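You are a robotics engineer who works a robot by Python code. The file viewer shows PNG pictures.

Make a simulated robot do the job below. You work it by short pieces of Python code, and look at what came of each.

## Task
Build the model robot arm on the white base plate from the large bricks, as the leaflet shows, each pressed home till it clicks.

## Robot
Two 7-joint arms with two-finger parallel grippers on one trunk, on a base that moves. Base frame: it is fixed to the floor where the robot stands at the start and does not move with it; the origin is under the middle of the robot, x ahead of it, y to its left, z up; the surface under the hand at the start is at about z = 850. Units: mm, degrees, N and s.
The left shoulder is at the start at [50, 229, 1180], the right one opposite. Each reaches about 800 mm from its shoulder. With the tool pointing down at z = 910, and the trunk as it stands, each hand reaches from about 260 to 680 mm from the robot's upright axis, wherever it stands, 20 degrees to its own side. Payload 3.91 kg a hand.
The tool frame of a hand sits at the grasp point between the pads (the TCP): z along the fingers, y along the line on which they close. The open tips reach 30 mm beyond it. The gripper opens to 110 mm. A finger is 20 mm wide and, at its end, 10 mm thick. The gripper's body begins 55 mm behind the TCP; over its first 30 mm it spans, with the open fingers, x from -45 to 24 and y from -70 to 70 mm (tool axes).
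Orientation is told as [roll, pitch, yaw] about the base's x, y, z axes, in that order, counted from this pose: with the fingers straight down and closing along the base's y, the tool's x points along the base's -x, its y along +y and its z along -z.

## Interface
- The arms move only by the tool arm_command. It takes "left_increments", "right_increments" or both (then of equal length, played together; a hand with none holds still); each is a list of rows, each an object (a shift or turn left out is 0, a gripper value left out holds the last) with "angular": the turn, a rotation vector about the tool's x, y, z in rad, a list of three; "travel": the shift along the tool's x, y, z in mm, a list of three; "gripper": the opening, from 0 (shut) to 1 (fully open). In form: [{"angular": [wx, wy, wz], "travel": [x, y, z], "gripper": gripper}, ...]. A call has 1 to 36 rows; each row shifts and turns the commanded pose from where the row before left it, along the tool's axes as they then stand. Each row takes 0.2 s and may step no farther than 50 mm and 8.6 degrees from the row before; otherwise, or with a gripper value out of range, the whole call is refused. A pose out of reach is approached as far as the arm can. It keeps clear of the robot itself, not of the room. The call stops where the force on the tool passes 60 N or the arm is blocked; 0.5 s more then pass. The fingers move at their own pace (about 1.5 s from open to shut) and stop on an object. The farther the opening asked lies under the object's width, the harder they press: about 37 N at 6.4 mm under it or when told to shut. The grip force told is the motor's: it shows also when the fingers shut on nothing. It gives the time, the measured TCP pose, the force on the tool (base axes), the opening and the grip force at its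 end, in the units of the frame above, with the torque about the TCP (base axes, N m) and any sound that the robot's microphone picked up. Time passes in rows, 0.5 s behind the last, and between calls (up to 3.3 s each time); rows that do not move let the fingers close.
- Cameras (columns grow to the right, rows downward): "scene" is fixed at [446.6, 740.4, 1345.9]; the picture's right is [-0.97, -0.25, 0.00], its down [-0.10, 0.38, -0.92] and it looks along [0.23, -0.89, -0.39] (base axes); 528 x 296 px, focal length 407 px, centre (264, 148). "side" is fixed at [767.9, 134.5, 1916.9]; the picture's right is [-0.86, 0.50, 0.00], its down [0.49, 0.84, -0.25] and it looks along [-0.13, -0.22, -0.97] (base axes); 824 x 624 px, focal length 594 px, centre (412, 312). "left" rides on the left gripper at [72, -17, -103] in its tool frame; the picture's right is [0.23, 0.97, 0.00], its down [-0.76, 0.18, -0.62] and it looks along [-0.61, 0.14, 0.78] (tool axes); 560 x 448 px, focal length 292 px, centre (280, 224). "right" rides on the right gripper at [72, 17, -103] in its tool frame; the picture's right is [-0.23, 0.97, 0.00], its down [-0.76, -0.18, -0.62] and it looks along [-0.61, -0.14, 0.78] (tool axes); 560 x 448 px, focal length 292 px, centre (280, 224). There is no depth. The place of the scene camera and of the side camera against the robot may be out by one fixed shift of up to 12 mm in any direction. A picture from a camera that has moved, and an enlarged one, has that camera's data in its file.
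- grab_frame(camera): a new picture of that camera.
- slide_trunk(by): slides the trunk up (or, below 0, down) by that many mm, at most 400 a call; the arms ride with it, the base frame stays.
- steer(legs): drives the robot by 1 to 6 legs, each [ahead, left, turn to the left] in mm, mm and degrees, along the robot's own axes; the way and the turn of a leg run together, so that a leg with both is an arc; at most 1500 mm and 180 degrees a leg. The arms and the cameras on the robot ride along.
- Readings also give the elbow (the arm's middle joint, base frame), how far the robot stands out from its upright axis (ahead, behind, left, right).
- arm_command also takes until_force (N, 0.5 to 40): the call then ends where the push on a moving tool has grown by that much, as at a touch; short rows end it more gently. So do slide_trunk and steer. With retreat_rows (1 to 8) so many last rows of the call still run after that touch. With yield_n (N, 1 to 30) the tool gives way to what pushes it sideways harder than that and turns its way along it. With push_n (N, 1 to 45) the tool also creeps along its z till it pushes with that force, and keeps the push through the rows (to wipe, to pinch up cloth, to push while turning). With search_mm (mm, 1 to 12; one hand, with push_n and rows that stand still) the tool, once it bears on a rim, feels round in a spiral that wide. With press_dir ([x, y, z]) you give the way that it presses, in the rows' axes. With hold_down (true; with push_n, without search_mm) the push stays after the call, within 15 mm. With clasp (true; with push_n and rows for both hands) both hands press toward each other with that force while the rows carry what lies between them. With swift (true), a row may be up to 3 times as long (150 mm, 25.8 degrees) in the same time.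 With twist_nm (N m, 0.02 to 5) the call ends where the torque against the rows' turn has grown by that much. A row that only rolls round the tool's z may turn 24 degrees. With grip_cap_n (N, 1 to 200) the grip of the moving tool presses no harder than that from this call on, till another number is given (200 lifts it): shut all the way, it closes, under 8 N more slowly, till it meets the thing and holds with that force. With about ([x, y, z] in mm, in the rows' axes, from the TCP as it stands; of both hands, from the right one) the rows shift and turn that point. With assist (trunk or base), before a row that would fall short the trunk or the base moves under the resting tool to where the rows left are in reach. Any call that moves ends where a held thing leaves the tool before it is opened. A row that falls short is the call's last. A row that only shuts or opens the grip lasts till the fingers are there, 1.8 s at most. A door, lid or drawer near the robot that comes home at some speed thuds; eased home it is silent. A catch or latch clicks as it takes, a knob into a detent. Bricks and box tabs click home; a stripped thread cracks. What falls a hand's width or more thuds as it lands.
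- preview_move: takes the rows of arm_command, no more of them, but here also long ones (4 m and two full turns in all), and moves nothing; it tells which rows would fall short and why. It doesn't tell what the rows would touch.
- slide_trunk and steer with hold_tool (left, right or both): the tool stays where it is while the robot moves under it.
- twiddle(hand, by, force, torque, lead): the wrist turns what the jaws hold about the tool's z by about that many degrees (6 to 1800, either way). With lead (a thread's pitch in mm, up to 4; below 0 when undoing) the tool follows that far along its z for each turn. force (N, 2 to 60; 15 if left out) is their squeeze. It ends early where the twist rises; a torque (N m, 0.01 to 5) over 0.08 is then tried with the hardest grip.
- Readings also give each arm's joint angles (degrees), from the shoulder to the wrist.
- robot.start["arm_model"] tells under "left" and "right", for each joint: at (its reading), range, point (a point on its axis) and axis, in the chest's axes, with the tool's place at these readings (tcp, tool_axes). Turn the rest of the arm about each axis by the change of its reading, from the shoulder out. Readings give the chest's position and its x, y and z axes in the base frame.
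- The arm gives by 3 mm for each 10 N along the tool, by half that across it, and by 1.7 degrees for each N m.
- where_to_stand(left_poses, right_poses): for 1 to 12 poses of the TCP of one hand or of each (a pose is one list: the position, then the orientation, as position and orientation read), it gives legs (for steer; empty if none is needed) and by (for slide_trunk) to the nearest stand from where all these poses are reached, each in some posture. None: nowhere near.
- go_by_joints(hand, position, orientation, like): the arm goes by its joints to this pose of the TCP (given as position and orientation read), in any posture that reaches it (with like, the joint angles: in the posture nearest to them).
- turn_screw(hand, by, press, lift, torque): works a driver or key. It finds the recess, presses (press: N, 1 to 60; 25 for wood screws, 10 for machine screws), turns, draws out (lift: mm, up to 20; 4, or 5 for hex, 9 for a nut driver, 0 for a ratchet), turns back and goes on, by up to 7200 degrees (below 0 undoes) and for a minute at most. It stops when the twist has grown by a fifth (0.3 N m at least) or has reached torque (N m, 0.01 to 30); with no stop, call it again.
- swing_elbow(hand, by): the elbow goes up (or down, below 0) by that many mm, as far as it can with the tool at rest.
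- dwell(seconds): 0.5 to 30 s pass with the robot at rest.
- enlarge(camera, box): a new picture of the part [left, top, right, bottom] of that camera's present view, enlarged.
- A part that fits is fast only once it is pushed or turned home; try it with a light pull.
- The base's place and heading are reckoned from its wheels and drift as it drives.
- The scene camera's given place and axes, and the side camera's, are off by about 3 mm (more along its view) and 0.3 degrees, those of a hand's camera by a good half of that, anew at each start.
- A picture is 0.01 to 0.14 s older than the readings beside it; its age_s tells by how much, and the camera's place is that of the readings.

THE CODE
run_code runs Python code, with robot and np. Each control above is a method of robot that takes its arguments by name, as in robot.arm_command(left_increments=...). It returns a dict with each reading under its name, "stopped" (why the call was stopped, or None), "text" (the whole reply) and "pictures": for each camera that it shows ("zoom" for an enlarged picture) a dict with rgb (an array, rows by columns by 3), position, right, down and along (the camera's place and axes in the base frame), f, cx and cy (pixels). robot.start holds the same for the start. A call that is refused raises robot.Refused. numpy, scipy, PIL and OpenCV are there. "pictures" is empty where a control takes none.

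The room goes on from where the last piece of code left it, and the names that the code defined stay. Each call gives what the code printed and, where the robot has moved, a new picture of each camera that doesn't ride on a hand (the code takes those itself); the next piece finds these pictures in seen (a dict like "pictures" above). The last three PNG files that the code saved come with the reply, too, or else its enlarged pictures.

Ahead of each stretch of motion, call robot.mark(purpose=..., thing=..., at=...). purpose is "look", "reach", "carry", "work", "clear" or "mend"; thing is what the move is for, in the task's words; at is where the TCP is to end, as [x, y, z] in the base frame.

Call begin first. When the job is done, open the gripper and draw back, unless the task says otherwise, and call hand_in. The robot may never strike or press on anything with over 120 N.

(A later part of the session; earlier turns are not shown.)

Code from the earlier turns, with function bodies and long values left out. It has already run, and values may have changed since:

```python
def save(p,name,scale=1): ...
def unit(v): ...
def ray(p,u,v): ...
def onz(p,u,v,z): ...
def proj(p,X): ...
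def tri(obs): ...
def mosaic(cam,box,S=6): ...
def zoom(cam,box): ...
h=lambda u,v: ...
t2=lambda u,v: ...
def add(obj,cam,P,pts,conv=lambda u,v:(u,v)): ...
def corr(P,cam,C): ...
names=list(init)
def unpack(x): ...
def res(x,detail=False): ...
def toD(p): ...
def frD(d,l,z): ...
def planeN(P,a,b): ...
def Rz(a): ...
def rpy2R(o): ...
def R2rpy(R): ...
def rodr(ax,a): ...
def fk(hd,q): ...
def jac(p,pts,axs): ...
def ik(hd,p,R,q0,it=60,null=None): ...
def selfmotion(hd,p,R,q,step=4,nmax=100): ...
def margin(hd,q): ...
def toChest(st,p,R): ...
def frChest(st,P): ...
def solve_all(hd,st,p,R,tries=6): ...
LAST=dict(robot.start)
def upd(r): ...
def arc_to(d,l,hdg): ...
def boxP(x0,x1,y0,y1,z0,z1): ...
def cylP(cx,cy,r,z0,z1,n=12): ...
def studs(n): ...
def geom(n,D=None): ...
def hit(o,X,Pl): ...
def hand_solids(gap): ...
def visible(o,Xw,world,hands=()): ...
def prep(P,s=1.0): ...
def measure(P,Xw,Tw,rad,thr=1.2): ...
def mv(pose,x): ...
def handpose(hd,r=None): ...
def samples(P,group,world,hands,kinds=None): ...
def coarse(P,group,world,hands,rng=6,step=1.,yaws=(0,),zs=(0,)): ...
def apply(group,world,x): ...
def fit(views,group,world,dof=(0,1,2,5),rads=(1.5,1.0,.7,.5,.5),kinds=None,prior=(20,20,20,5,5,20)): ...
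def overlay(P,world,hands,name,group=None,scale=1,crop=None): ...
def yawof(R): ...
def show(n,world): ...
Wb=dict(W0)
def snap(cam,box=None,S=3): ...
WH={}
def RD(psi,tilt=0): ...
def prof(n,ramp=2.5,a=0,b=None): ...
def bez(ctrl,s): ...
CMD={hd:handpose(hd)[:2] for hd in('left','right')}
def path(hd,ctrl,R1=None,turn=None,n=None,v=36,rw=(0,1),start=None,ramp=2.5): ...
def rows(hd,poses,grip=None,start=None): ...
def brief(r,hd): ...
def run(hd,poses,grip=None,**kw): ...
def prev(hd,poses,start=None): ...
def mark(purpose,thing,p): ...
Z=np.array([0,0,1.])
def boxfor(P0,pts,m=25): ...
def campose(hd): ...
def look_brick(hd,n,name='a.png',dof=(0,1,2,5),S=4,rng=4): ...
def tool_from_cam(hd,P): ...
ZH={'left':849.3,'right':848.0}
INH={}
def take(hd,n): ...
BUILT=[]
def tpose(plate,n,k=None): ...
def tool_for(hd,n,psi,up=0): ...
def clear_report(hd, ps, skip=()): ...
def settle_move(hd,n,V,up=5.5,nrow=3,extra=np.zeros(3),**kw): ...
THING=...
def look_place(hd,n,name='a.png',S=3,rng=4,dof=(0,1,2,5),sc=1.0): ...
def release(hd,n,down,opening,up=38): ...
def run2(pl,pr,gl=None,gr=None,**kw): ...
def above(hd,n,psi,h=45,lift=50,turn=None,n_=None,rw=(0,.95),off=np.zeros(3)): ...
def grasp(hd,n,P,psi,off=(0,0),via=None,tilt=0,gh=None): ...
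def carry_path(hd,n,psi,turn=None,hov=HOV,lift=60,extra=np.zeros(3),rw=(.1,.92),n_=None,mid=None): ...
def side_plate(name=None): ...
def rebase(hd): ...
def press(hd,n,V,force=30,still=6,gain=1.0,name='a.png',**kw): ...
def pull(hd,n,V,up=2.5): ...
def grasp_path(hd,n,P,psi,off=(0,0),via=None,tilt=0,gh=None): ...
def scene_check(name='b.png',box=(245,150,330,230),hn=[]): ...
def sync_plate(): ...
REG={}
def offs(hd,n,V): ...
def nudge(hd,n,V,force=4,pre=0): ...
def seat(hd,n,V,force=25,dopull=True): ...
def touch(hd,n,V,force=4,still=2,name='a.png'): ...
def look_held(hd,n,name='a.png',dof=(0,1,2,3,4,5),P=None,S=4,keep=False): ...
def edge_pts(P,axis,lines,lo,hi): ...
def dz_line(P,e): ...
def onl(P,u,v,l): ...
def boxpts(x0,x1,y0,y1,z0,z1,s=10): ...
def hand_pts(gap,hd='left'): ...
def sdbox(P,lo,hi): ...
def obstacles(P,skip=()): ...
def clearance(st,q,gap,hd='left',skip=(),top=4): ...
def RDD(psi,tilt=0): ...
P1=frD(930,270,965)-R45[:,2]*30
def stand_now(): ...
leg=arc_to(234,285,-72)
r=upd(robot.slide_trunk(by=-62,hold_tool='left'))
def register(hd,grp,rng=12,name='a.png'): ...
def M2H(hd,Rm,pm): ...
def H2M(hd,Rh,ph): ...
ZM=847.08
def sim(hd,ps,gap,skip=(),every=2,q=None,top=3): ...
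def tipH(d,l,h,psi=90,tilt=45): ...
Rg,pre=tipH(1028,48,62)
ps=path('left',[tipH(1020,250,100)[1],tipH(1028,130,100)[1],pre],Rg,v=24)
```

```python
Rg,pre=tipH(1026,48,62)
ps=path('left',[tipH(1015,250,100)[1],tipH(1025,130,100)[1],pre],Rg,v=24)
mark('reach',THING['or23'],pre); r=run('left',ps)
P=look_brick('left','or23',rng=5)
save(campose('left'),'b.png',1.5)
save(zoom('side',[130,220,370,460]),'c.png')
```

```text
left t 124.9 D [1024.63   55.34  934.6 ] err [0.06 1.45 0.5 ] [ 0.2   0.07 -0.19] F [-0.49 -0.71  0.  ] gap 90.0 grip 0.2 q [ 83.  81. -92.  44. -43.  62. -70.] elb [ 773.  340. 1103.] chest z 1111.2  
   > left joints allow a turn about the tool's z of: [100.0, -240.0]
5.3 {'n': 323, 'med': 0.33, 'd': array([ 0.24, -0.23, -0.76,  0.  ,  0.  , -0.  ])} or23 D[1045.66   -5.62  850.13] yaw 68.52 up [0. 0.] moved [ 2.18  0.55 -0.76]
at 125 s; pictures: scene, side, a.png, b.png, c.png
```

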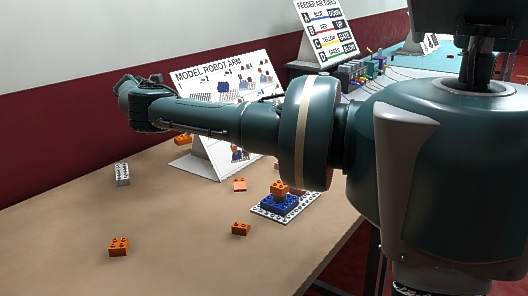

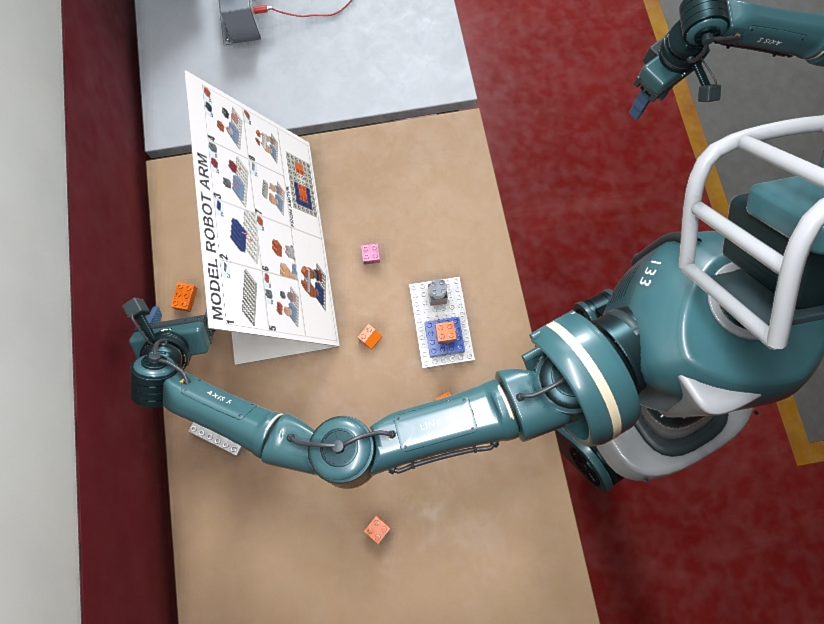

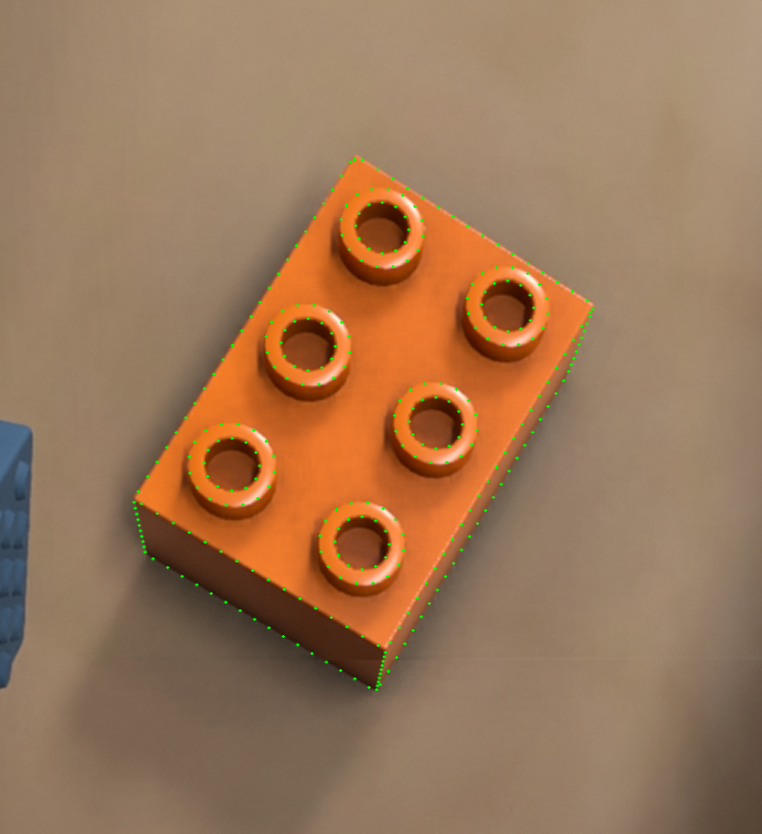

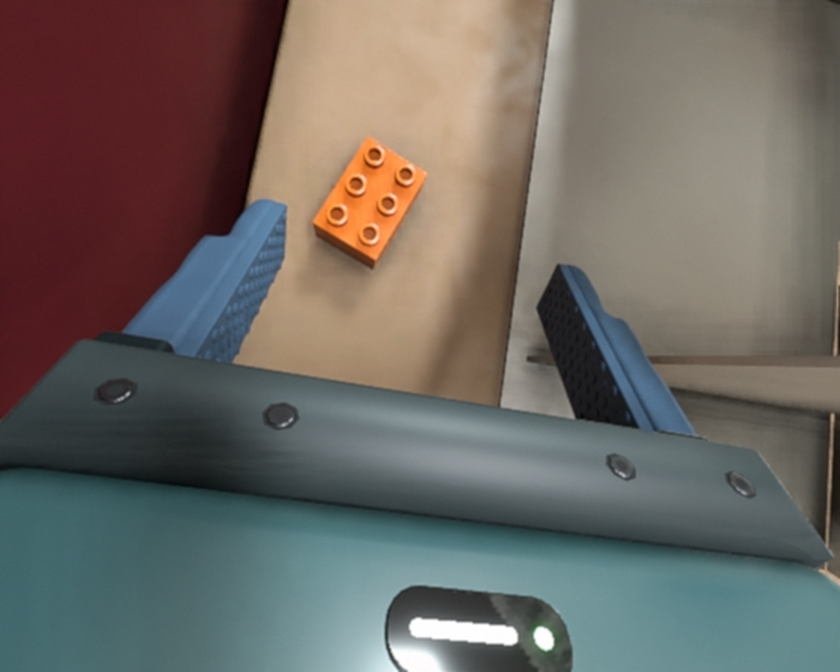

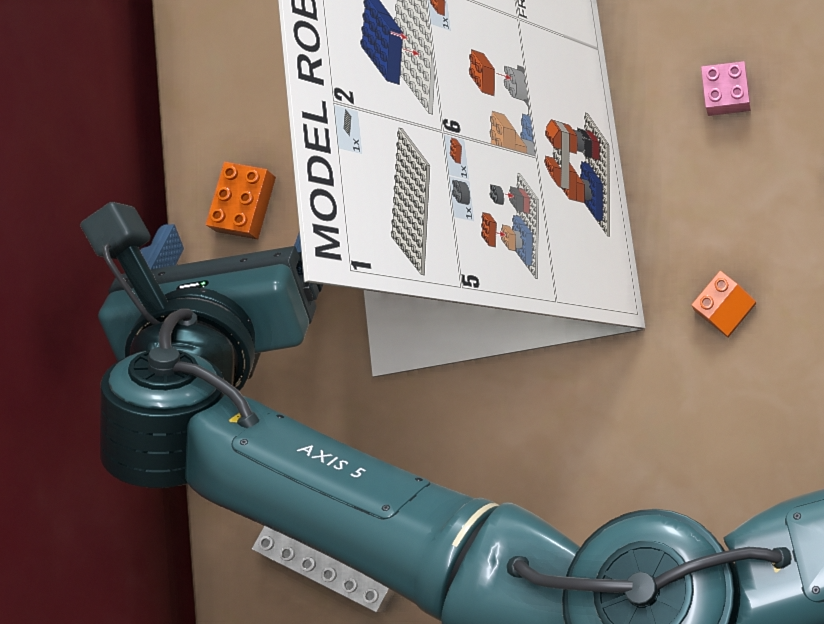

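```python
R,t=REG['left']; REG['left']=(R,WH['left']['or23'][1]-R@Wb['or23'][1])
rebase('left'); Rg,g=tipH(1030.5,4,11); p0=CMD['left'][1]
ps=path('left',[tipH(1030.5,18,40)[1],g],Rg,v=14); k=len(ps)
sim('left',ps,90,['or23'],top=5)
ps+=[ps[-1]]*2
mark('reach',THING['or23'],g); r=run('left',ps,grip={k+1:0})
R,t=WH['left']['or23']; Rt,pt=tool_from_cam('left',campose('left'))
Rb=Rz(20.44)@R; tb=t+frD(-15.5,0,0); INH['left']=(Rt.T@Rb,Rt.T@(tb-pt))
save(snap('left',(180,70,380,250),4),'b.png'); save(zoom('side',[130,220,370,460]),'c.png')
```

```text
0 True [1027.   50.  932.] [ 83.  80. -92.  42. -42.  62. -70.] [(19, 'body', 'wall'), (23, 'finger', 'strut'), (29, 'body', 'strut'), (30, 'finger', 'wall'), (34, 'wrist', 'wall')]
2 True [1029.   33.  916.] [ 80.  76. -92.  38. -39.  61. -73.] [(16, 'body', 'wall'), (21, 'finger', 'strut'), (23, 'body', 'strut'), (27, 'finger', 'wall'), (33, 'wrist', 'wall')]
4 True [1030.   17.  895.] [ 77.  71. -92.  31. -36.  61. -76.] [(15, 'body', 'wall'), (15, 'finger', 'foot'), (17, 'finger', 'strut'), (17, 'finger', 'table'), (18, 'body', 'strut')]
6 True [1030.   10.  882.] [ 75.  68. -91.  28. -34.  61. -78.] [(4, 'finger', 'table'), (7, 'finger', 'foot'), (14, 'body', 'strut'), (14, 'finger', 'strut'), (15, 'body', 'wall')]
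left t 127.8 D [1028.44   12.23  882.2 ] err [-2.02  1.87 -0.14] [ 0.1   0.07 -0.29] F [-0.05 -1.61  0.2 ] gap 30.7 grip 37.8 q [ 74.  69. -90.  30. -35.  61. -77.] elb [ 770.  281. 1075.] chest z 1111.2  
   > left joints allow a turn about the tool's z of: [90.0, -250.0]
at 128 s; pictures: scene, side, b.png, c.png
```

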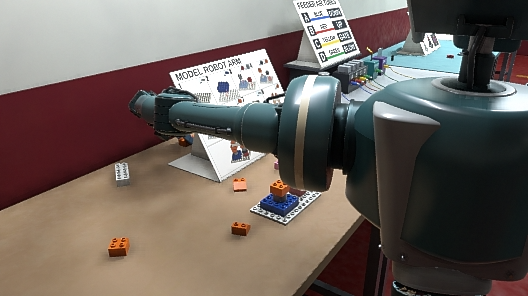

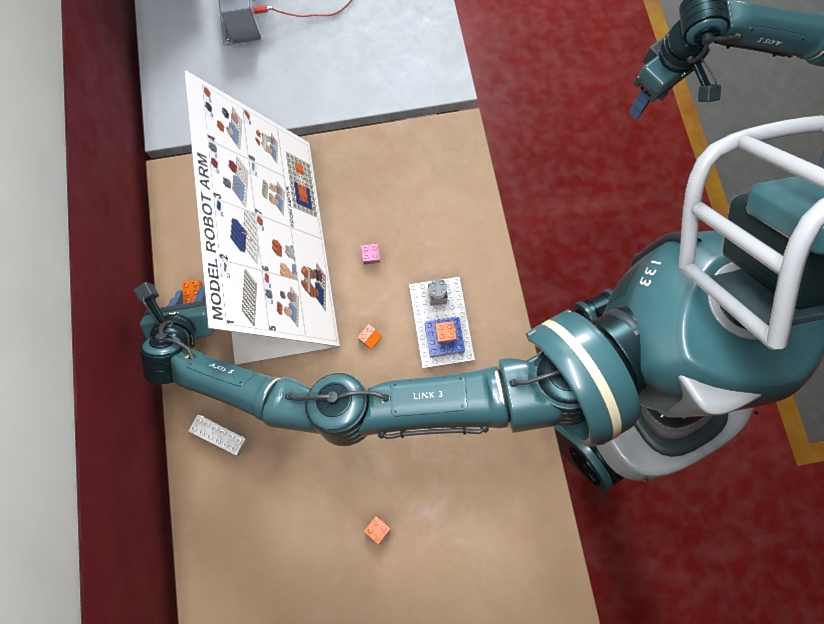

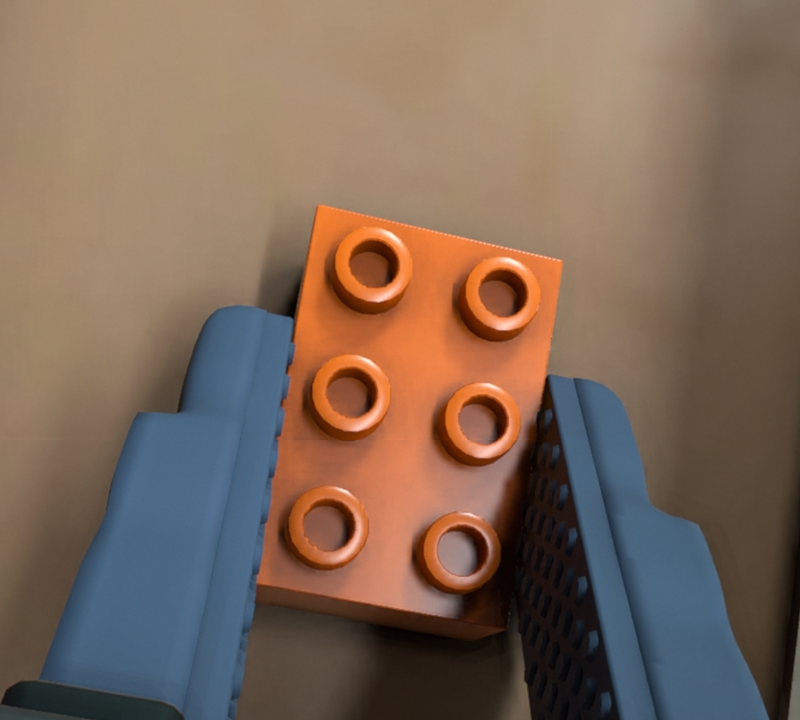

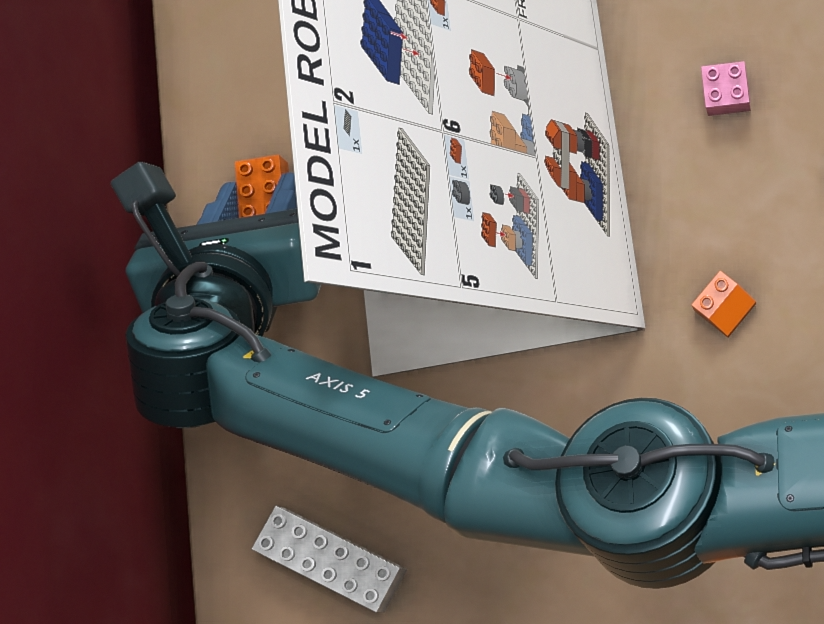

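```python
look_held('left','or23','a.png')
ZG=849.5+37
T=[('left','set',(820,255,ZG),90,45),('left','set',(820,255,ZG),90,0),('left','pl or23',(585,161,ZG+64),89,0),('left','orL',(758,473,ZG),40,0),('left','orL',(758,473,ZG),130,0),('left','pl',(585,89,ZG+64),89,0),('left','white',(1007,271,ZG),145,0),('left','pl',(585,121,ZG+83),89,0),('left','slope1',(718,144,ZG),131,0),('left','pl',(585,153,ZG+102),89,0),('right','slope2',(606,286,ZG),-70,0),('right','pl',(585,89,ZG+102),-91,0)]
for st in [(236,305,-50,1111),(236,305,-50,1175)]:
    print(st, frChest(st,np.array([50,229,0])),frChest(st,np.array([50,-229,0])))
    for hd,n,p,psi,tl in T:
        S=solve_all(hd,st,p,RDD(psi,tl))
        if not S: print('  ',n,'none'); continue
        q=max(S,key=lambda q:margin(hd,q)[:6].min())
        print('  ',hd,n,len(S),np.round(q),round(margin(hd,q)[:6].min()),np.round(frChest(st,fk(hd,q)[2][3])))
```

```text
held {'n': 307, 'med': 0.65, 'd': array([-0.1 ,  0.03, -0.02, -0.03,  0.19, -0.04])} in tool [-8.88  0.93 36.23] or23 D[1028.17   -6.31  850.1 ] yaw 88.92 up [0.17 0.09]
(236, 305, -50, 1111) [ 443.56  413.9  1111.  ] [  92.72  119.5  1111.  ]
   left set 86 [  94.   98. -111.  109.  -63.   38.  -48.] 35 [ 664.  633. 1102.]
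   left set 48 [ 103.   77. -111.  103.  -89.   81.  -14.] 34 [ 728.  538. 1123.]
   left pl or23 38 [ 133.   43. -132.  131.  -71.   64.   31.] 13 [ 714.  403. 1264.]
   left orL 63 [ 107.  123. -107.  124.  -99.   94.  -88.] 20 [ 559.  698. 1060.]
   left orL 62 [ 108.  123. -107.  124.  -99.   94.    2.] 20 [ 559.  697. 1058.]
   left pl 39 [ 119.   36. -118.  116.  -73.   71.   31.] 28 [ 721.  342. 1230.]
   left white 51 [  95.   56. -110.   43.  -76.   81.    0.] 34 [ 754.  427. 1119.]
   left pl 38 [ 129.   38. -125.  122.  -68.   69.   29.] 22 [ 712.  374. 1262.]
   left slope1 41 [ 101.   57. -110.  109.  -88.   78.   52.] 35 [ 752.  436. 1138.]
   left pl 37 [ 138.   42. -129.  128.  -64.   69.   28.] 16 [ 704.  410. 1280.]
   slope2 none
   right pl 37 [101.  -7. -89.  78. -80.  91. -53.] 16 [ 331.  -71. 1168.]
(236, 305, -50, 1175) [ 443.56  413.9  1175.  ] [  92.72  119.5  1175.  ]
   left set 89 [  75.   93. -105.  104.  -51.   27.  -63.] 40 [ 683.  612. 1169.]
   left set 53 [  86.   75. -103.  101.  -94.   73.  -14.] 42 [ 732.  529. 1163.]
   left pl or23 40 [ 120.   43. -131.  131.  -85.   62.   37.] 13 [ 733.  381. 1282.]
   left orL 87 [ 104.  121. -118.  121. -104.   81.  -87.] 23 [ 564.  697. 1130.]
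   left orL 96 [ 103.  121. -117.  121. -104.   80.    3.] 23 [ 565.  697. 1134.]
   left pl 40 [ 109.   35. -119.  116.  -83.   67.   35.] 28 [ 731.  326. 1253.]
   left white 51 [ 79.  54. -91.  38. -86.  78.  -1.] 36 [ 752.  418. 1135.]
   left pl 39 [ 117.   39. -124.  123.  -80.   66.   35.] 21 [ 730.  355. 1280.]
   left slope1 46 [  89.   56. -107.  106.  -96.   73.   52.] 38 [ 754.  429. 1165.]
   left pl 38 [ 127.   42. -131.  129.  -76.   63.   33.] 15 [ 722.  386. 1311.]
   slope2 none
   right pl 39 [ 91.  -7. -91.  80. -89.  89. -52.] 16 [ 334.  -76. 1182.]
at 128 s; pictures: a.png
```

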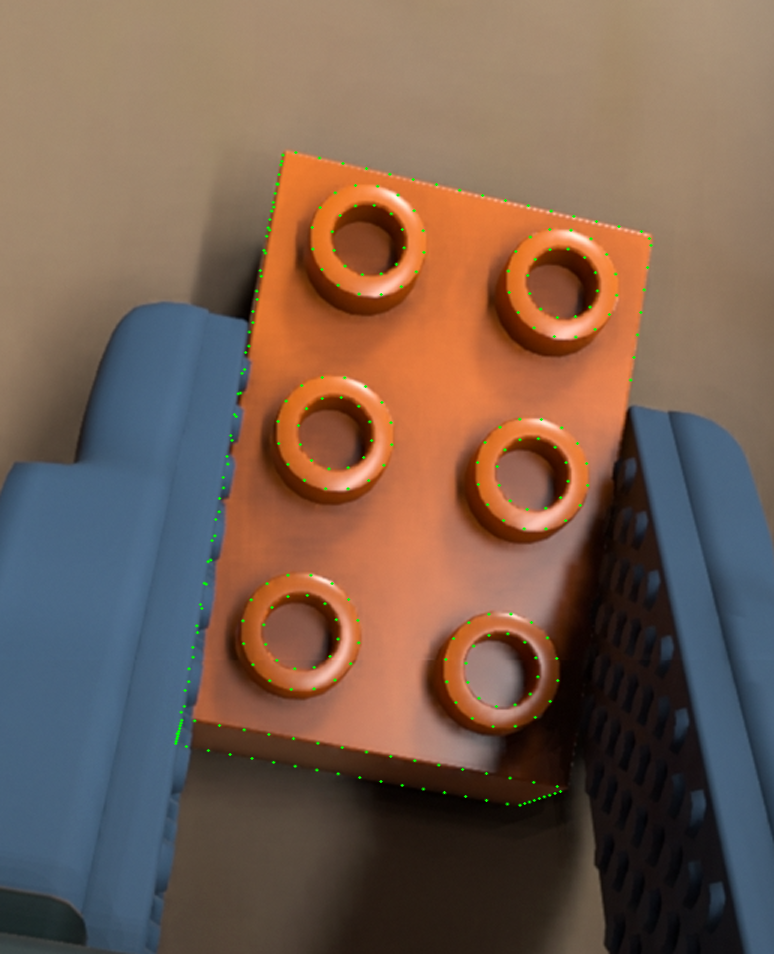

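```python
T=[('set',(820,255,ZG),90,45),('or23',(585,161,ZG+64),89,0),('orL',(758,473,ZG),130,0),('white',(1007,271,ZG),145,0),('pl',(585,89,ZG+102),89,0),('slope1',(718,144,ZG),131,0),('slope2',(606,286,ZG),110,0)]
for st in [(236,430,-62,1111),(236,430,-62,1160),(238,420,-56,1111),(238,420,-56,1160),(236,460,-68,1111),(236,460,-68,1160)]:
    print(st, frChest(st,np.array([50,229,0])))
    for n,p,psi,tl in T:
        S=solve_all('left',st,p,RDD(psi,tl))
        if not S: print('  ',n,'none'); continue
        q=max(S,key=lambda q:min(margin('left',q)[:6].min(),25)-.01*abs(q[2]+115))
        print('  ',n,len(S),np.round(q),round(margin('left',q)[:6].min()),np.round(frChest(st,fk('left',q)[2][3])))
```

```text
(236, 430, -62, 1111) [ 461.67  493.36 1111.  ]
   set 94 [ 100.   99. -116.  110.  -76.   34.  -29.] 31 [ 721.  663. 1097.]
   or23 37 [ 116.   46. -116.  116.  -76.   77.   36.] 28 [ 745.  407. 1204.]
   orL 59 [ 118.  125. -113.  129. -102.  100.   18.] 15 [ 630.  741. 1029.]
   white 51 [  96.   57. -116.   38.  -71.   80.    5.] 31 [ 769.  449. 1122.]
   pl 36 [ 117.   34. -114.   99.  -69.   80.   29.] 33 [ 716.  356. 1226.]
   slope1 41 [ 104.   53. -115.   97.  -83.   75.   54.] 32 [ 764.  432. 1151.]
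   slope2 45 [ 104.   72. -114.  138.  -95.   80.   57.] 6 [ 769.  533. 1130.]
(236, 430, -62, 1160) [ 461.67  493.36 1160.  ]
   set 97 [  89.   95. -115.  106.  -70.   23.  -36.] 32 [ 732.  645. 1152.]
   or23 39 [ 108.   46. -115.  117.  -84.   74.   38.] 27 [ 751.  398. 1222.]
   orL 89 [ 103.  121. -116.  127. -104.   83.   20.] 17 [ 638.  746. 1118.]
   white 51 [  89.   55. -116.   34.  -68.   75.    3.] 31 [ 767.  438. 1148.]
   pl 37 [ 112.   34. -116.  100.  -74.   75.   30.] 31 [ 720.  347. 1253.]
   slope1 45 [  96.   53. -114.   95.  -88.   71.   54.] 33 [ 764.  425. 1174.]
   slope2 48 [  94.   71. -114.  136. -104.   75.   59.] 8 [ 771.  524. 1159.]
(238, 420, -56, 1111) [ 455.81  506.6  1111.  ]
   set 88 [  98.   89. -115.  107.  -74.   32.  -29.] 32 [ 725.  662. 1106.]
   or23 38 [ 115.   39. -114.  113.  -75.   76.   34.] 31 [ 735.  412. 1210.]
   orL 64 [ 114.  114. -115.  127.  -99.   94.   21.] 17 [ 642.  750. 1058.]
   white 49 [  93.   46. -114.   29.  -70.   81.    2.] 27 [ 758.  435. 1115.]
   pl 37 [ 118.   26. -115.   95.  -66.   77.   25.] 32 [ 700.  361. 1236.]
   slope1 41 [ 104.   44. -116.   93.  -80.   73.   52.] 31 [ 753.  431. 1159.]
   slope2 42 [ 106.   64. -116.  135.  -93.   77.   56.] 9 [ 763.  533. 1145.]
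(238, 420, -56, 1160) [ 455.81  506.6  1160.  ]
   set 91 [  89.   86. -115.  104.  -70.   23.  -35.] 32 [ 733.  646. 1151.]
   or23 40 [ 107.   39. -114.  113.  -83.   73.   36.] 31 [ 741.  403. 1226.]
   orL 83 [ 100.  111. -115.  125. -102.   79.   22.] 19 [ 650.  747. 1136.]
   white 50 [  86.   43. -115.   24.  -65.   77.   -1.] 22 [ 754.  421. 1137.]
   pl 39 [ 111.   27. -114.   96.  -72.   74.   28.] 33 [ 709.  353. 1254.]
   slope1 45 [  97.   44. -115.   91.  -85.   70.   52.] 32 [ 755.  424. 1179.]
   slope2 45 [  96.   63. -116.  133. -102.   73.   58.] 11 [ 766.  524. 1167.]
(236, 460, -68, 1111) [ 467.06  499.43 1111.  ]
   set 105 [ 100.  104. -115.  111.  -79.   34.  -26.] 32 [ 728.  666. 1093.]
   or23 37 [ 114.   51. -114.  115.  -78.   80.   37.] 29 [ 753.  406. 1190.]
   orL 58 [ 115.  130. -110.  130. -102.  100.   20.] 14 [ 638.  745. 1027.]
   white 52 [  97.   63. -116.   40.  -73.   80.    7.] 31 [ 774.  456. 1122.]
   pl 35 [ 117.   39. -115.   98.  -70.   81.   29.] 32 [ 719.  355. 1220.]
   slope1 42 [ 105.   58. -116.   96.  -84.   76.   55.] 31 [ 768.  432. 1148.]
   slope2 47 [ 106.   77. -116.  138.  -95.   81.   59.] 6 [ 776.  529. 1128.]
(236, 460, -68, 1160) [ 467.06  499.43 1160.  ]
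   set 96 [  89.  100. -115.  107.  -73.   22.  -33.] 32 [ 740.  648. 1152.]
   or23 39 [ 108.   51. -116.  116.  -84.   75.   39.] 28 [ 755.  397. 1218.]
   orL 92 [ 104.  127. -115.  128. -105.   84.   21.] 16 [ 645.  749. 1111.]
   white 52 [  89.   61. -115.   36.  -69.   75.    5.] 32 [ 773.  445. 1148.]
   pl 37 [ 111.   39. -114.   99.  -76.   77.   31.] 33 [ 726.  347. 1240.]
   slope1 46 [  97.   57. -115.   95.  -88.   71.   55.] 32 [ 768.  424. 1173.]
   slope2 50 [  96.   75. -116.  136. -104.   75.   60.] 8 [ 777.  519. 1161.]
at 128 s; pictures: none, as the robot has not moved
```

```python
rebase('left'); Rg,out=tipH(880,265,75)
ps=path('left',[tipH(1028,15,70)[1],tipH(1026,170,100)[1],tipH(1000,270,100)[1],out],CMD['left'][0],v=28)
q=sim('left',ps,32,['or23'],top=4)
```

```text
0 True [1029.   15.  890.] [ 76.  70. -91.  31. -36.  61. -76.] [(11, 'finger', 'table'), (15, 'body', 'strut'), (16, 'body', 'wall'), (34, 'wrist', 'wall')]
2 True [1028.   47.  922.] [ 81.  79. -91.  41. -40.  61. -72.] [(18, 'body', 'wall'), (28, 'body', 'strut'), (34, 'wrist', 'wall'), (43, 'finger', 'table')]
4 True [1025.   94.  942.] [ 83.  87. -91.  49. -43.  63. -71.] [(22, 'body', 'wall'), (38, 'wrist', 'wall'), (50, 'finger', 'strut'), (51, 'flange', 'wall')]
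6 True [1017.  143.  954.] [ 84.  95. -90.  55. -44.  65. -71.] [(30, 'body', 'wall'), (46, 'wrist', 'wall'), (59, 'flange', 'wall'), (61, 'fore', 'wall')]
8 True [1003.  192.  961.] [ 84. 104. -90.  62. -44.  67. -72.] [(45, 'body', 'wall'), (61, 'wrist', 'wall'), (71, 'finger', 'white'), (74, 'flange', 'wall')]
10 True [978. 236. 962.] [ 84. 113. -91.  70. -43.  67. -73.] [(62, 'finger', 'white'), (71, 'body', 'wall'), (84, 'finger', 'table'), (88, 'wrist', 'wall')]
12 True [937. 266. 957.] [ 84. 123. -93.  82. -43.  64. -73.] [(57, 'finger', 'white'), (78, 'finger', 'table'), (96, 'body', 'white'), (110, 'body', 'table')]
14 True [892. 274. 948.] [ 84. 130. -94.  94. -44.  60. -71.] [(65, 'finger', 'white'), (70, 'finger', 'table'), (101, 'body', 'table'), (101, 'body', 'white')]
15 True [885. 274. 946.] [ 84. 131. -95.  96. -44.  59. -71.] [(68, 'finger', 'table'), (70, 'finger', 'white'), (100, 'body', 'table'), (101, 'body', 'white')]
at 128 s; pictures: none, as the robot has not moved
```

```python
mark('carry',THING['or23'],out); r=run('left',ps)
assert not r['stopped'] and r['left_finger_gap']>28
Rr,tr=REG['left']; s3=toD(Rr@frD(239,442,ZM)+tr); print(s3,yawof(Rr))
leg=arc_to(s3[0],s3[1],-62+yawof(Rr)); print(leg)
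r=upd(robot.steer(legs=[leg],hold_tool='left')); brief(r,'left'); print(stand_now())
look_held('left','or23','b.png')
register('left',['white','slope1','plate'])
```

```text
left t 131.4 D [884.98 275.5  946.2 ] err [ 0.29  1.47 -0.14] [-0.   -0.07 -0.25] F [ 0.53  0.3  -0.2 ] gap 30.7 grip 37.3 q [ 88. 132. -95.  96. -48.  61. -68.] elb [ 633.  570. 1115.] chest z 1108.5  
   > left joints allow a turn about the tool's z of: [110.0, -310.0]
[246.6  441.35 850.13] -1.0331773380480231
[-134.63087399451697, 73.82107835505903, 8.71682266195198]
left t 135.5 D [886.35 275.26 945.4 ] err [ 1.66  1.22 -0.94] [ 0.2  -0.08 -0.35] F [0.52 0.62 0.2 ] gap 30.7 grip 37.3 q [ 84. 120. -92. 101. -52.  52. -57.] elb [ 676.  622. 1122.] chest z 1107.8 STOP stopped in leg 1: the robot was blocked (the scanner: something stands in the base's way); the commanded pose is now the measured one
   > stops so far: 1
   > stopped in leg 1: the robot was blocked (the scanner: something stands in the base's way); the commanded pose is now the measured one
(np.float64(239.12754861194603), np.float64(350.20723221378705), np.float64(-68.15633115313662), np.float64(1107.8))
held {'n': 307, 'med': 0.76, 'd': array([-0.27,  0.03, -0.32,  0.39,  0.49, -0.33])} in tool [-9.05  1.19 36.51] or23 D[884.35 255.96 914.34] yaw 88.57 up [ 0.54 -0.22]
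(np.float64(4.636549257156034), array([-1.5,  1.5,  0. ,  0. ,  0. ,  0. ]))
{'n': 824, 'med': 0.5, 'd': array([0.63, 0.25, 0.18, 0.  , 0.  , 0.16])}
white D[1009.59  258.12  850.3 ] yaw 143.73 up [0. 0.] | map white D[1006.61  271.24  847.08] yaw 144.61 up [0. 0.]
at 136 s; pictures: scene, side, b.png, a.png
```

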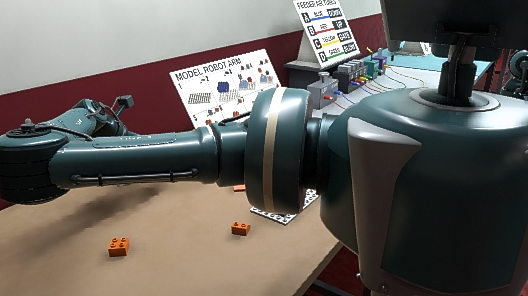

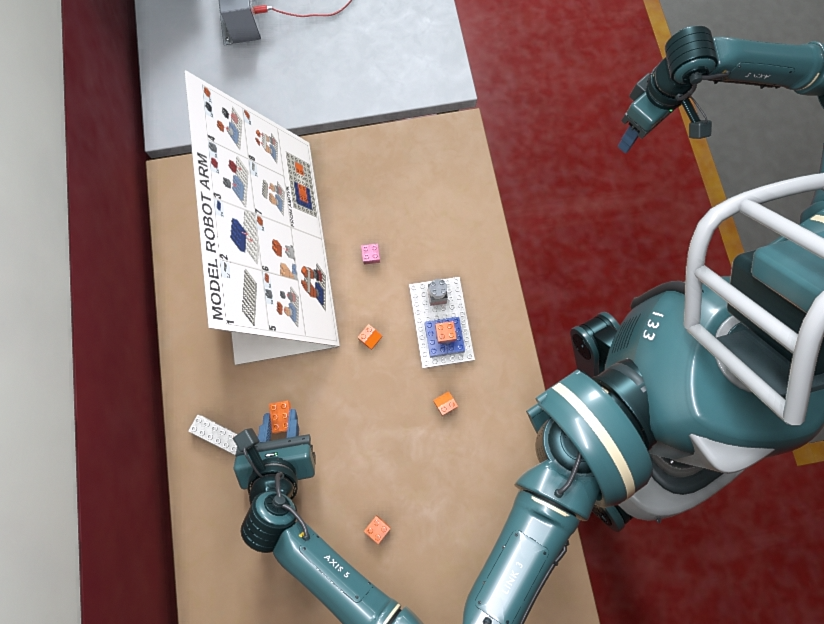

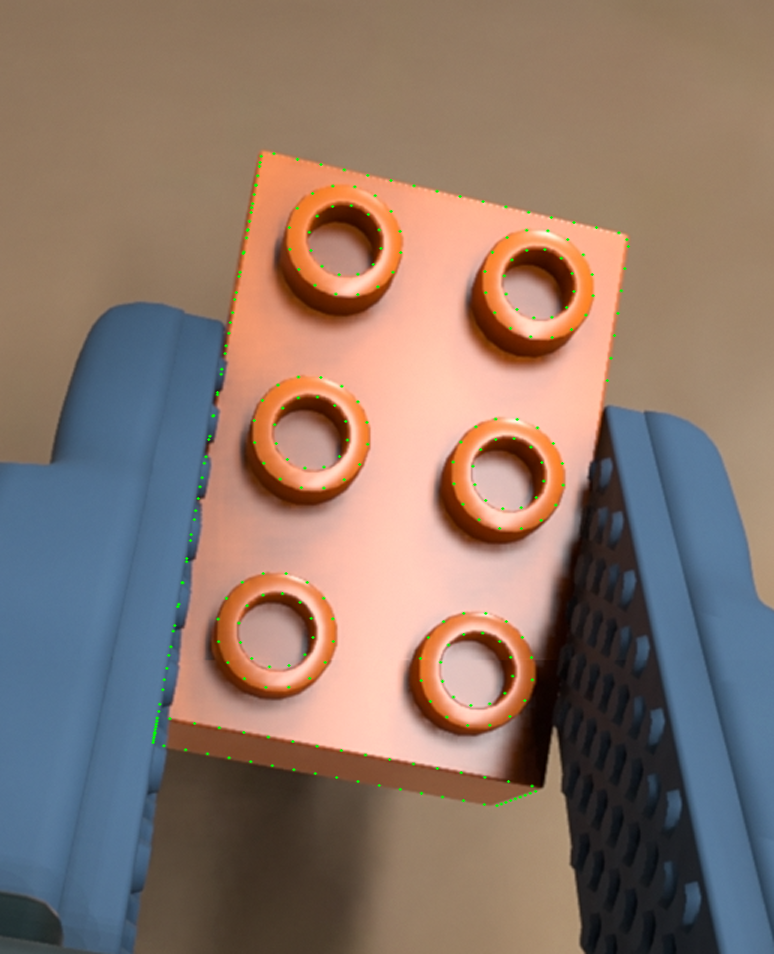

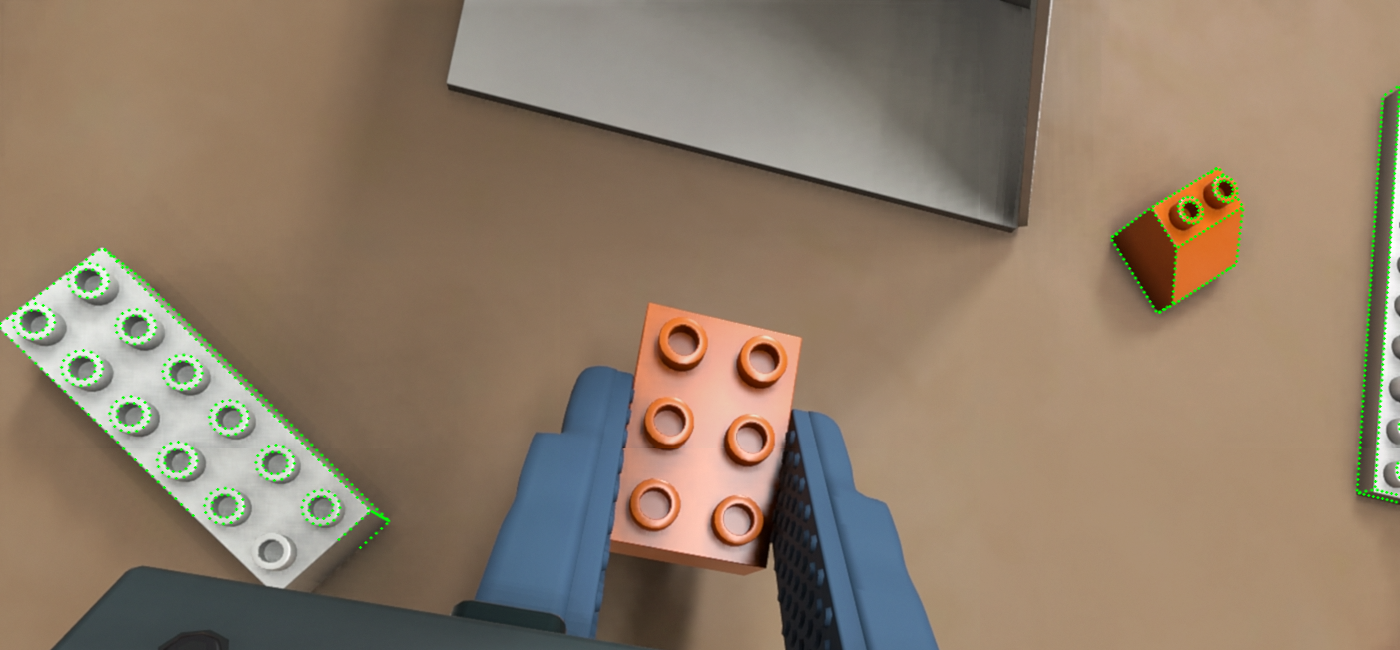

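```python
print(LAST['robot x, y, heading'],toD(LAST['robot x, y, heading'][:2]),LAST['stands out'])
save(snap('side',(500,280,824,624),3),'a.png'); save(snap('scene',(250,150,528,296),4),'b.png')
for p in [(606,286,ZG,110),(758,473,ZG,130),(1007,271,ZG,145),(585,161,ZG+64,89),(585,153,ZG+102,89)]:
    Rh,ph=M2H('left',RD(p[3]),frD(p[0],p[1],p[2]-2.4)); r=robot.where_to_stand(left_poses=[list(map(float,ph))+list(map(float,R2rpy(Rh)))]); print(p,r['legs'],r['by'])
```

```text
[345.6, 249.2, -88.4] [239.22 352.58] [453.0, 295.0, 679.0, 533.0]
(606, 286, 886.5, 110) [[0.0, -75.0, 0.0]] 0.0
(758, 473, 886.5, 130) [] 0.0
(1007, 271, 886.5, 145) [] 0.0
(585, 161, 950.5, 89) [] 0.0
(585, 153, 988.5, 89) [] 0.0
at 136 s; pictures: scene, side, a.png, b.png
```

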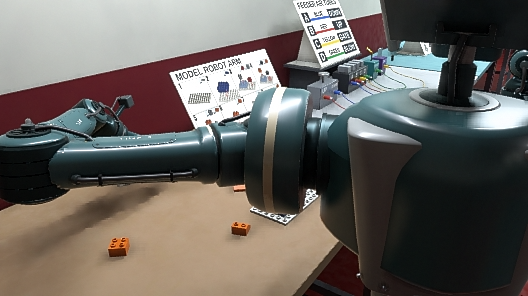

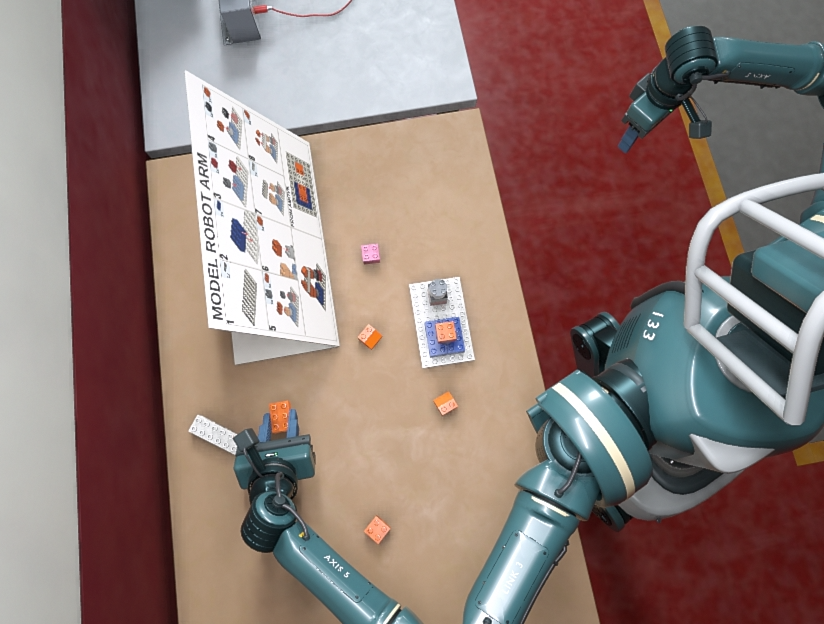

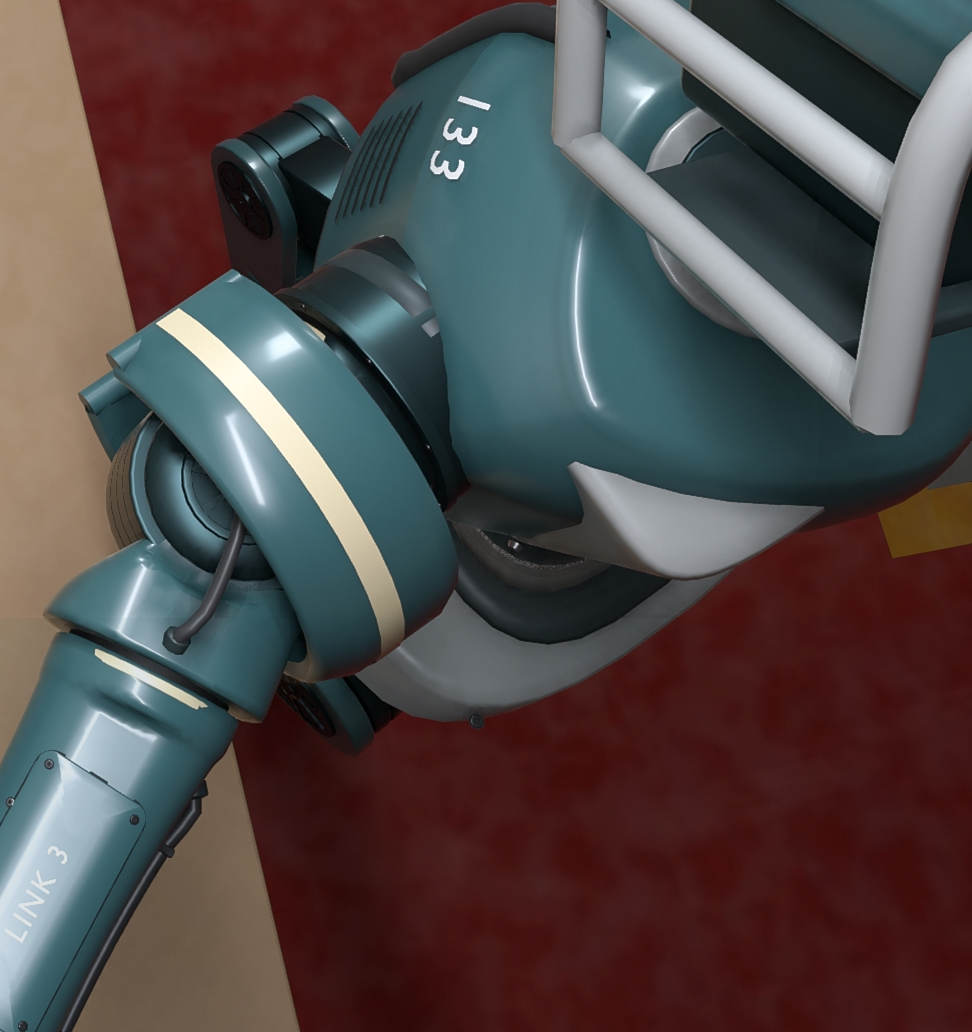

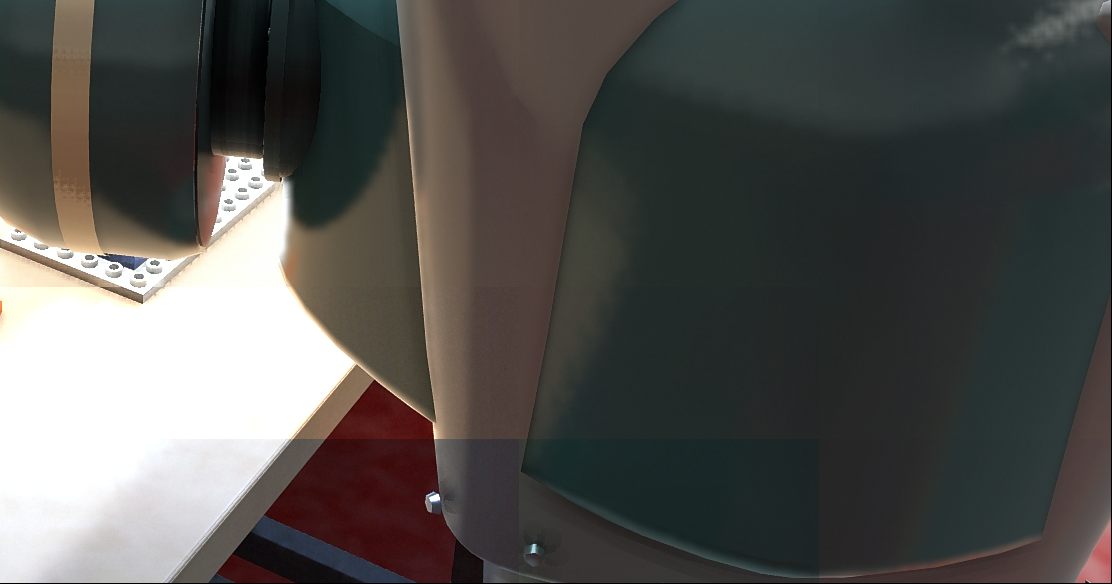

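```python
leg=arc_to(229,448,-68.3); print(leg)
r=upd(robot.steer(legs=[leg],hold_tool='left')); brief(r,'left'); print(stand_now())
register('left',['white','slope1','plate'])
```

```text
[-92.44514610602869, 25.74541642788973, 0.05000000000001137]
left t 138.1 D [885.04 277.97 947.3 ] err [0.35 3.94 0.96] [ 0.1  -0.21 -0.1 ] F [-0.61  0.2   0.3 ] gap 30.7 grip 37.5 q [ 80. 105. -88.  97. -58.  46. -46.] elb [ 718.  656. 1121.] chest z 1109.1  
   > stops so far: 1
(np.float64(227.13664756289893), np.float64(448.9826759841491), np.float64(-68.02443131377767), np.float64(1109.1))
(np.float64(4.7201518821319155), array([0. , 1.5, 0. , 0. , 0. , 0. ]))
{'n': 836, 'med': 0.51, 'd': array([ 0.63, -0.49, -0.42,  0.  ,  0.  , -0.01])}
white D[1009.84  259.28  849.89] yaw 143.72 up [0. 0.] | map white D[1006.61  271.24  847.08] yaw 144.61 up [0. 0.]
at 138 s; pictures: scene, side, a.png
```

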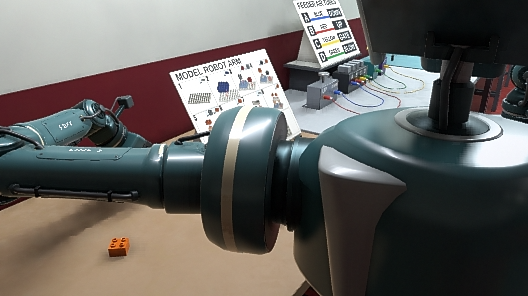

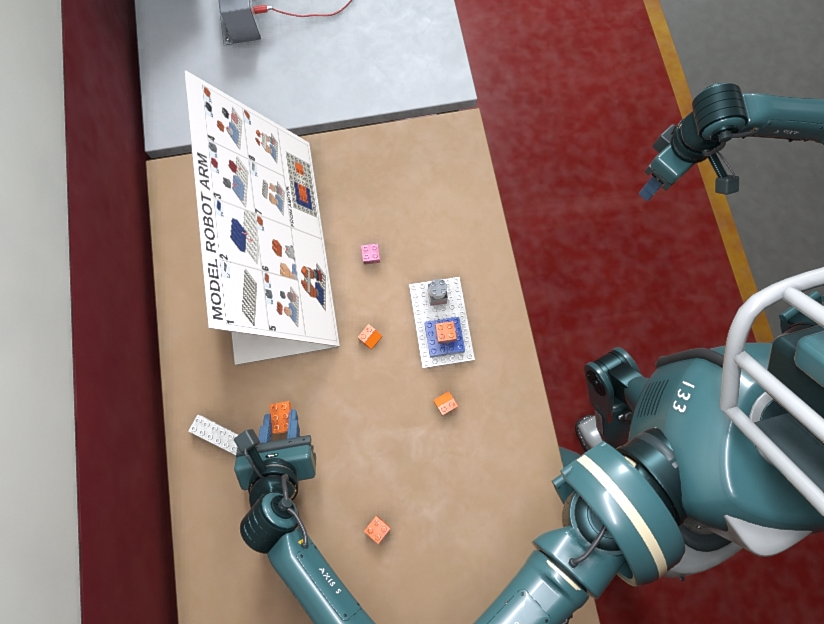

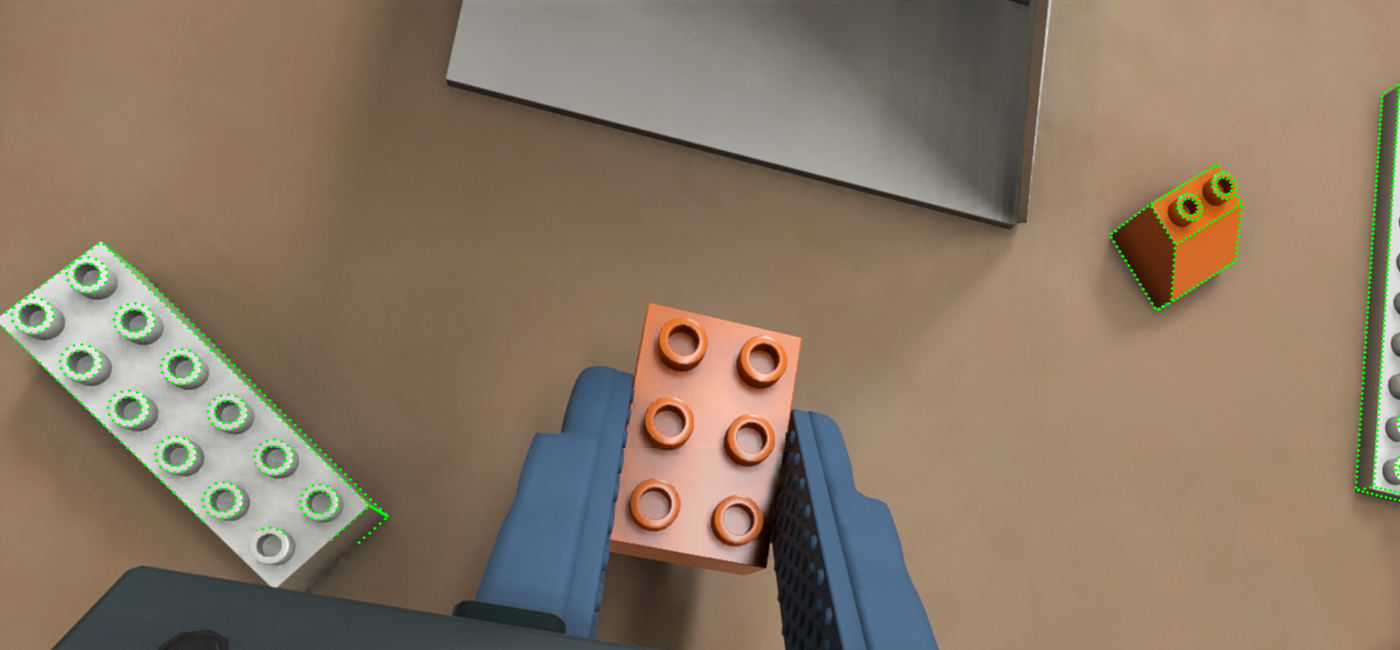

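```python
ZH['left']=849.6
R,t=REG['left']; REG['left']=(R,t+Z*(ZH['left']-WH['left']['white'][1][2]))
for n in names: WH['left'][n]=(R@Wb[n][0],R@Wb[n][1]+REG['left'][1])
CMD['left']=tool_from_cam('left',campose('left')); R0_,p0=CMD['left']
INH['left']=(INH['left'][0],np.array([-8.9,.95,36.25]))
Rs=RD(88.8,45); dest=frD(795,262,ZH['left']); p=dest-Rs@INH['left'][1]
ps=path('left',[p+frD(20,0,55),p+Z*5],Rs,v=24); sim('left',ps,32,['or23'],every=3)
mark('carry',THING['or23'],p); r=run('left',ps)
r=run('left',[(Rs,p+Z*z) for z in(2,-1,-4)],until_force=3)
Rb,tb=look_held('left','or23','a.png')
```

```text
0 True [879. 278. 945.] [ 79. 106. -88.  98. -58.  46. -45.] [(67, 'finger', 'table'), (73, 'finger', 'white'), (99, 'body', 'table')]
3 True [823. 281. 923.] [ 76. 110. -90. 111. -64.  36. -38.] [(45, 'finger', 'table'), (77, 'body', 'table'), (103, 'body', 'orL')]
6 True [796. 281. 887.] [ 73. 110. -96. 115. -67.  27. -37.] [(9, 'finger', 'table'), (40, 'body', 'table'), (73, 'body', 'orL')]
left t 139.8 D [796.9  282.64 887.4 ] err [0.54 1.32 0.87] [-0.1   0.07  0.38] F [ 0.12 -0.91 -0.3 ] gap 30.7 grip 36.8 q [ 72. 110. -94. 116. -66.  27. -37.] elb [ 703.  677. 1133.] chest z 1109.1  
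   > left joints allow a turn about the tool's z of: [140.0, -320.0]
   > stops so far: 1
left t 141.0 D [794.1  281.83 883.  ] err [-2.25  0.52  5.47] [-0.1   0.07  0.28] F [0.14 0.48 0.1 ] gap 30.7 grip 36.8 q [ 72. 110. -95. 116. -66.  26. -38.] elb [ 701.  678. 1138.] chest z 1109.1 STOP stopped in row 3 (left hand): the force on the tool changed by as much as was asked; the commanded pose now lies on the row's line, as far along as the tool got
   > left joints allow a turn about the tool's z of: [140.0, -330.0]
   > stops so far: 1
   > stopped in row 3 (left hand): the force on the tool changed by as much as was asked; the commanded pose now lies on the row's line, as far along as the tool got
held {'n': 307, 'med': 0.83, 'd': array([-0.36, -0.19, -0.61, -0.44,  0.14, -0.03])} in tool [-9.12  1.21 36.9 ] or23 D[793.76 261.33 850.56] yaw 88.59 up [0.82 0.58]
at 141 s; pictures: scene, side, a.png
```

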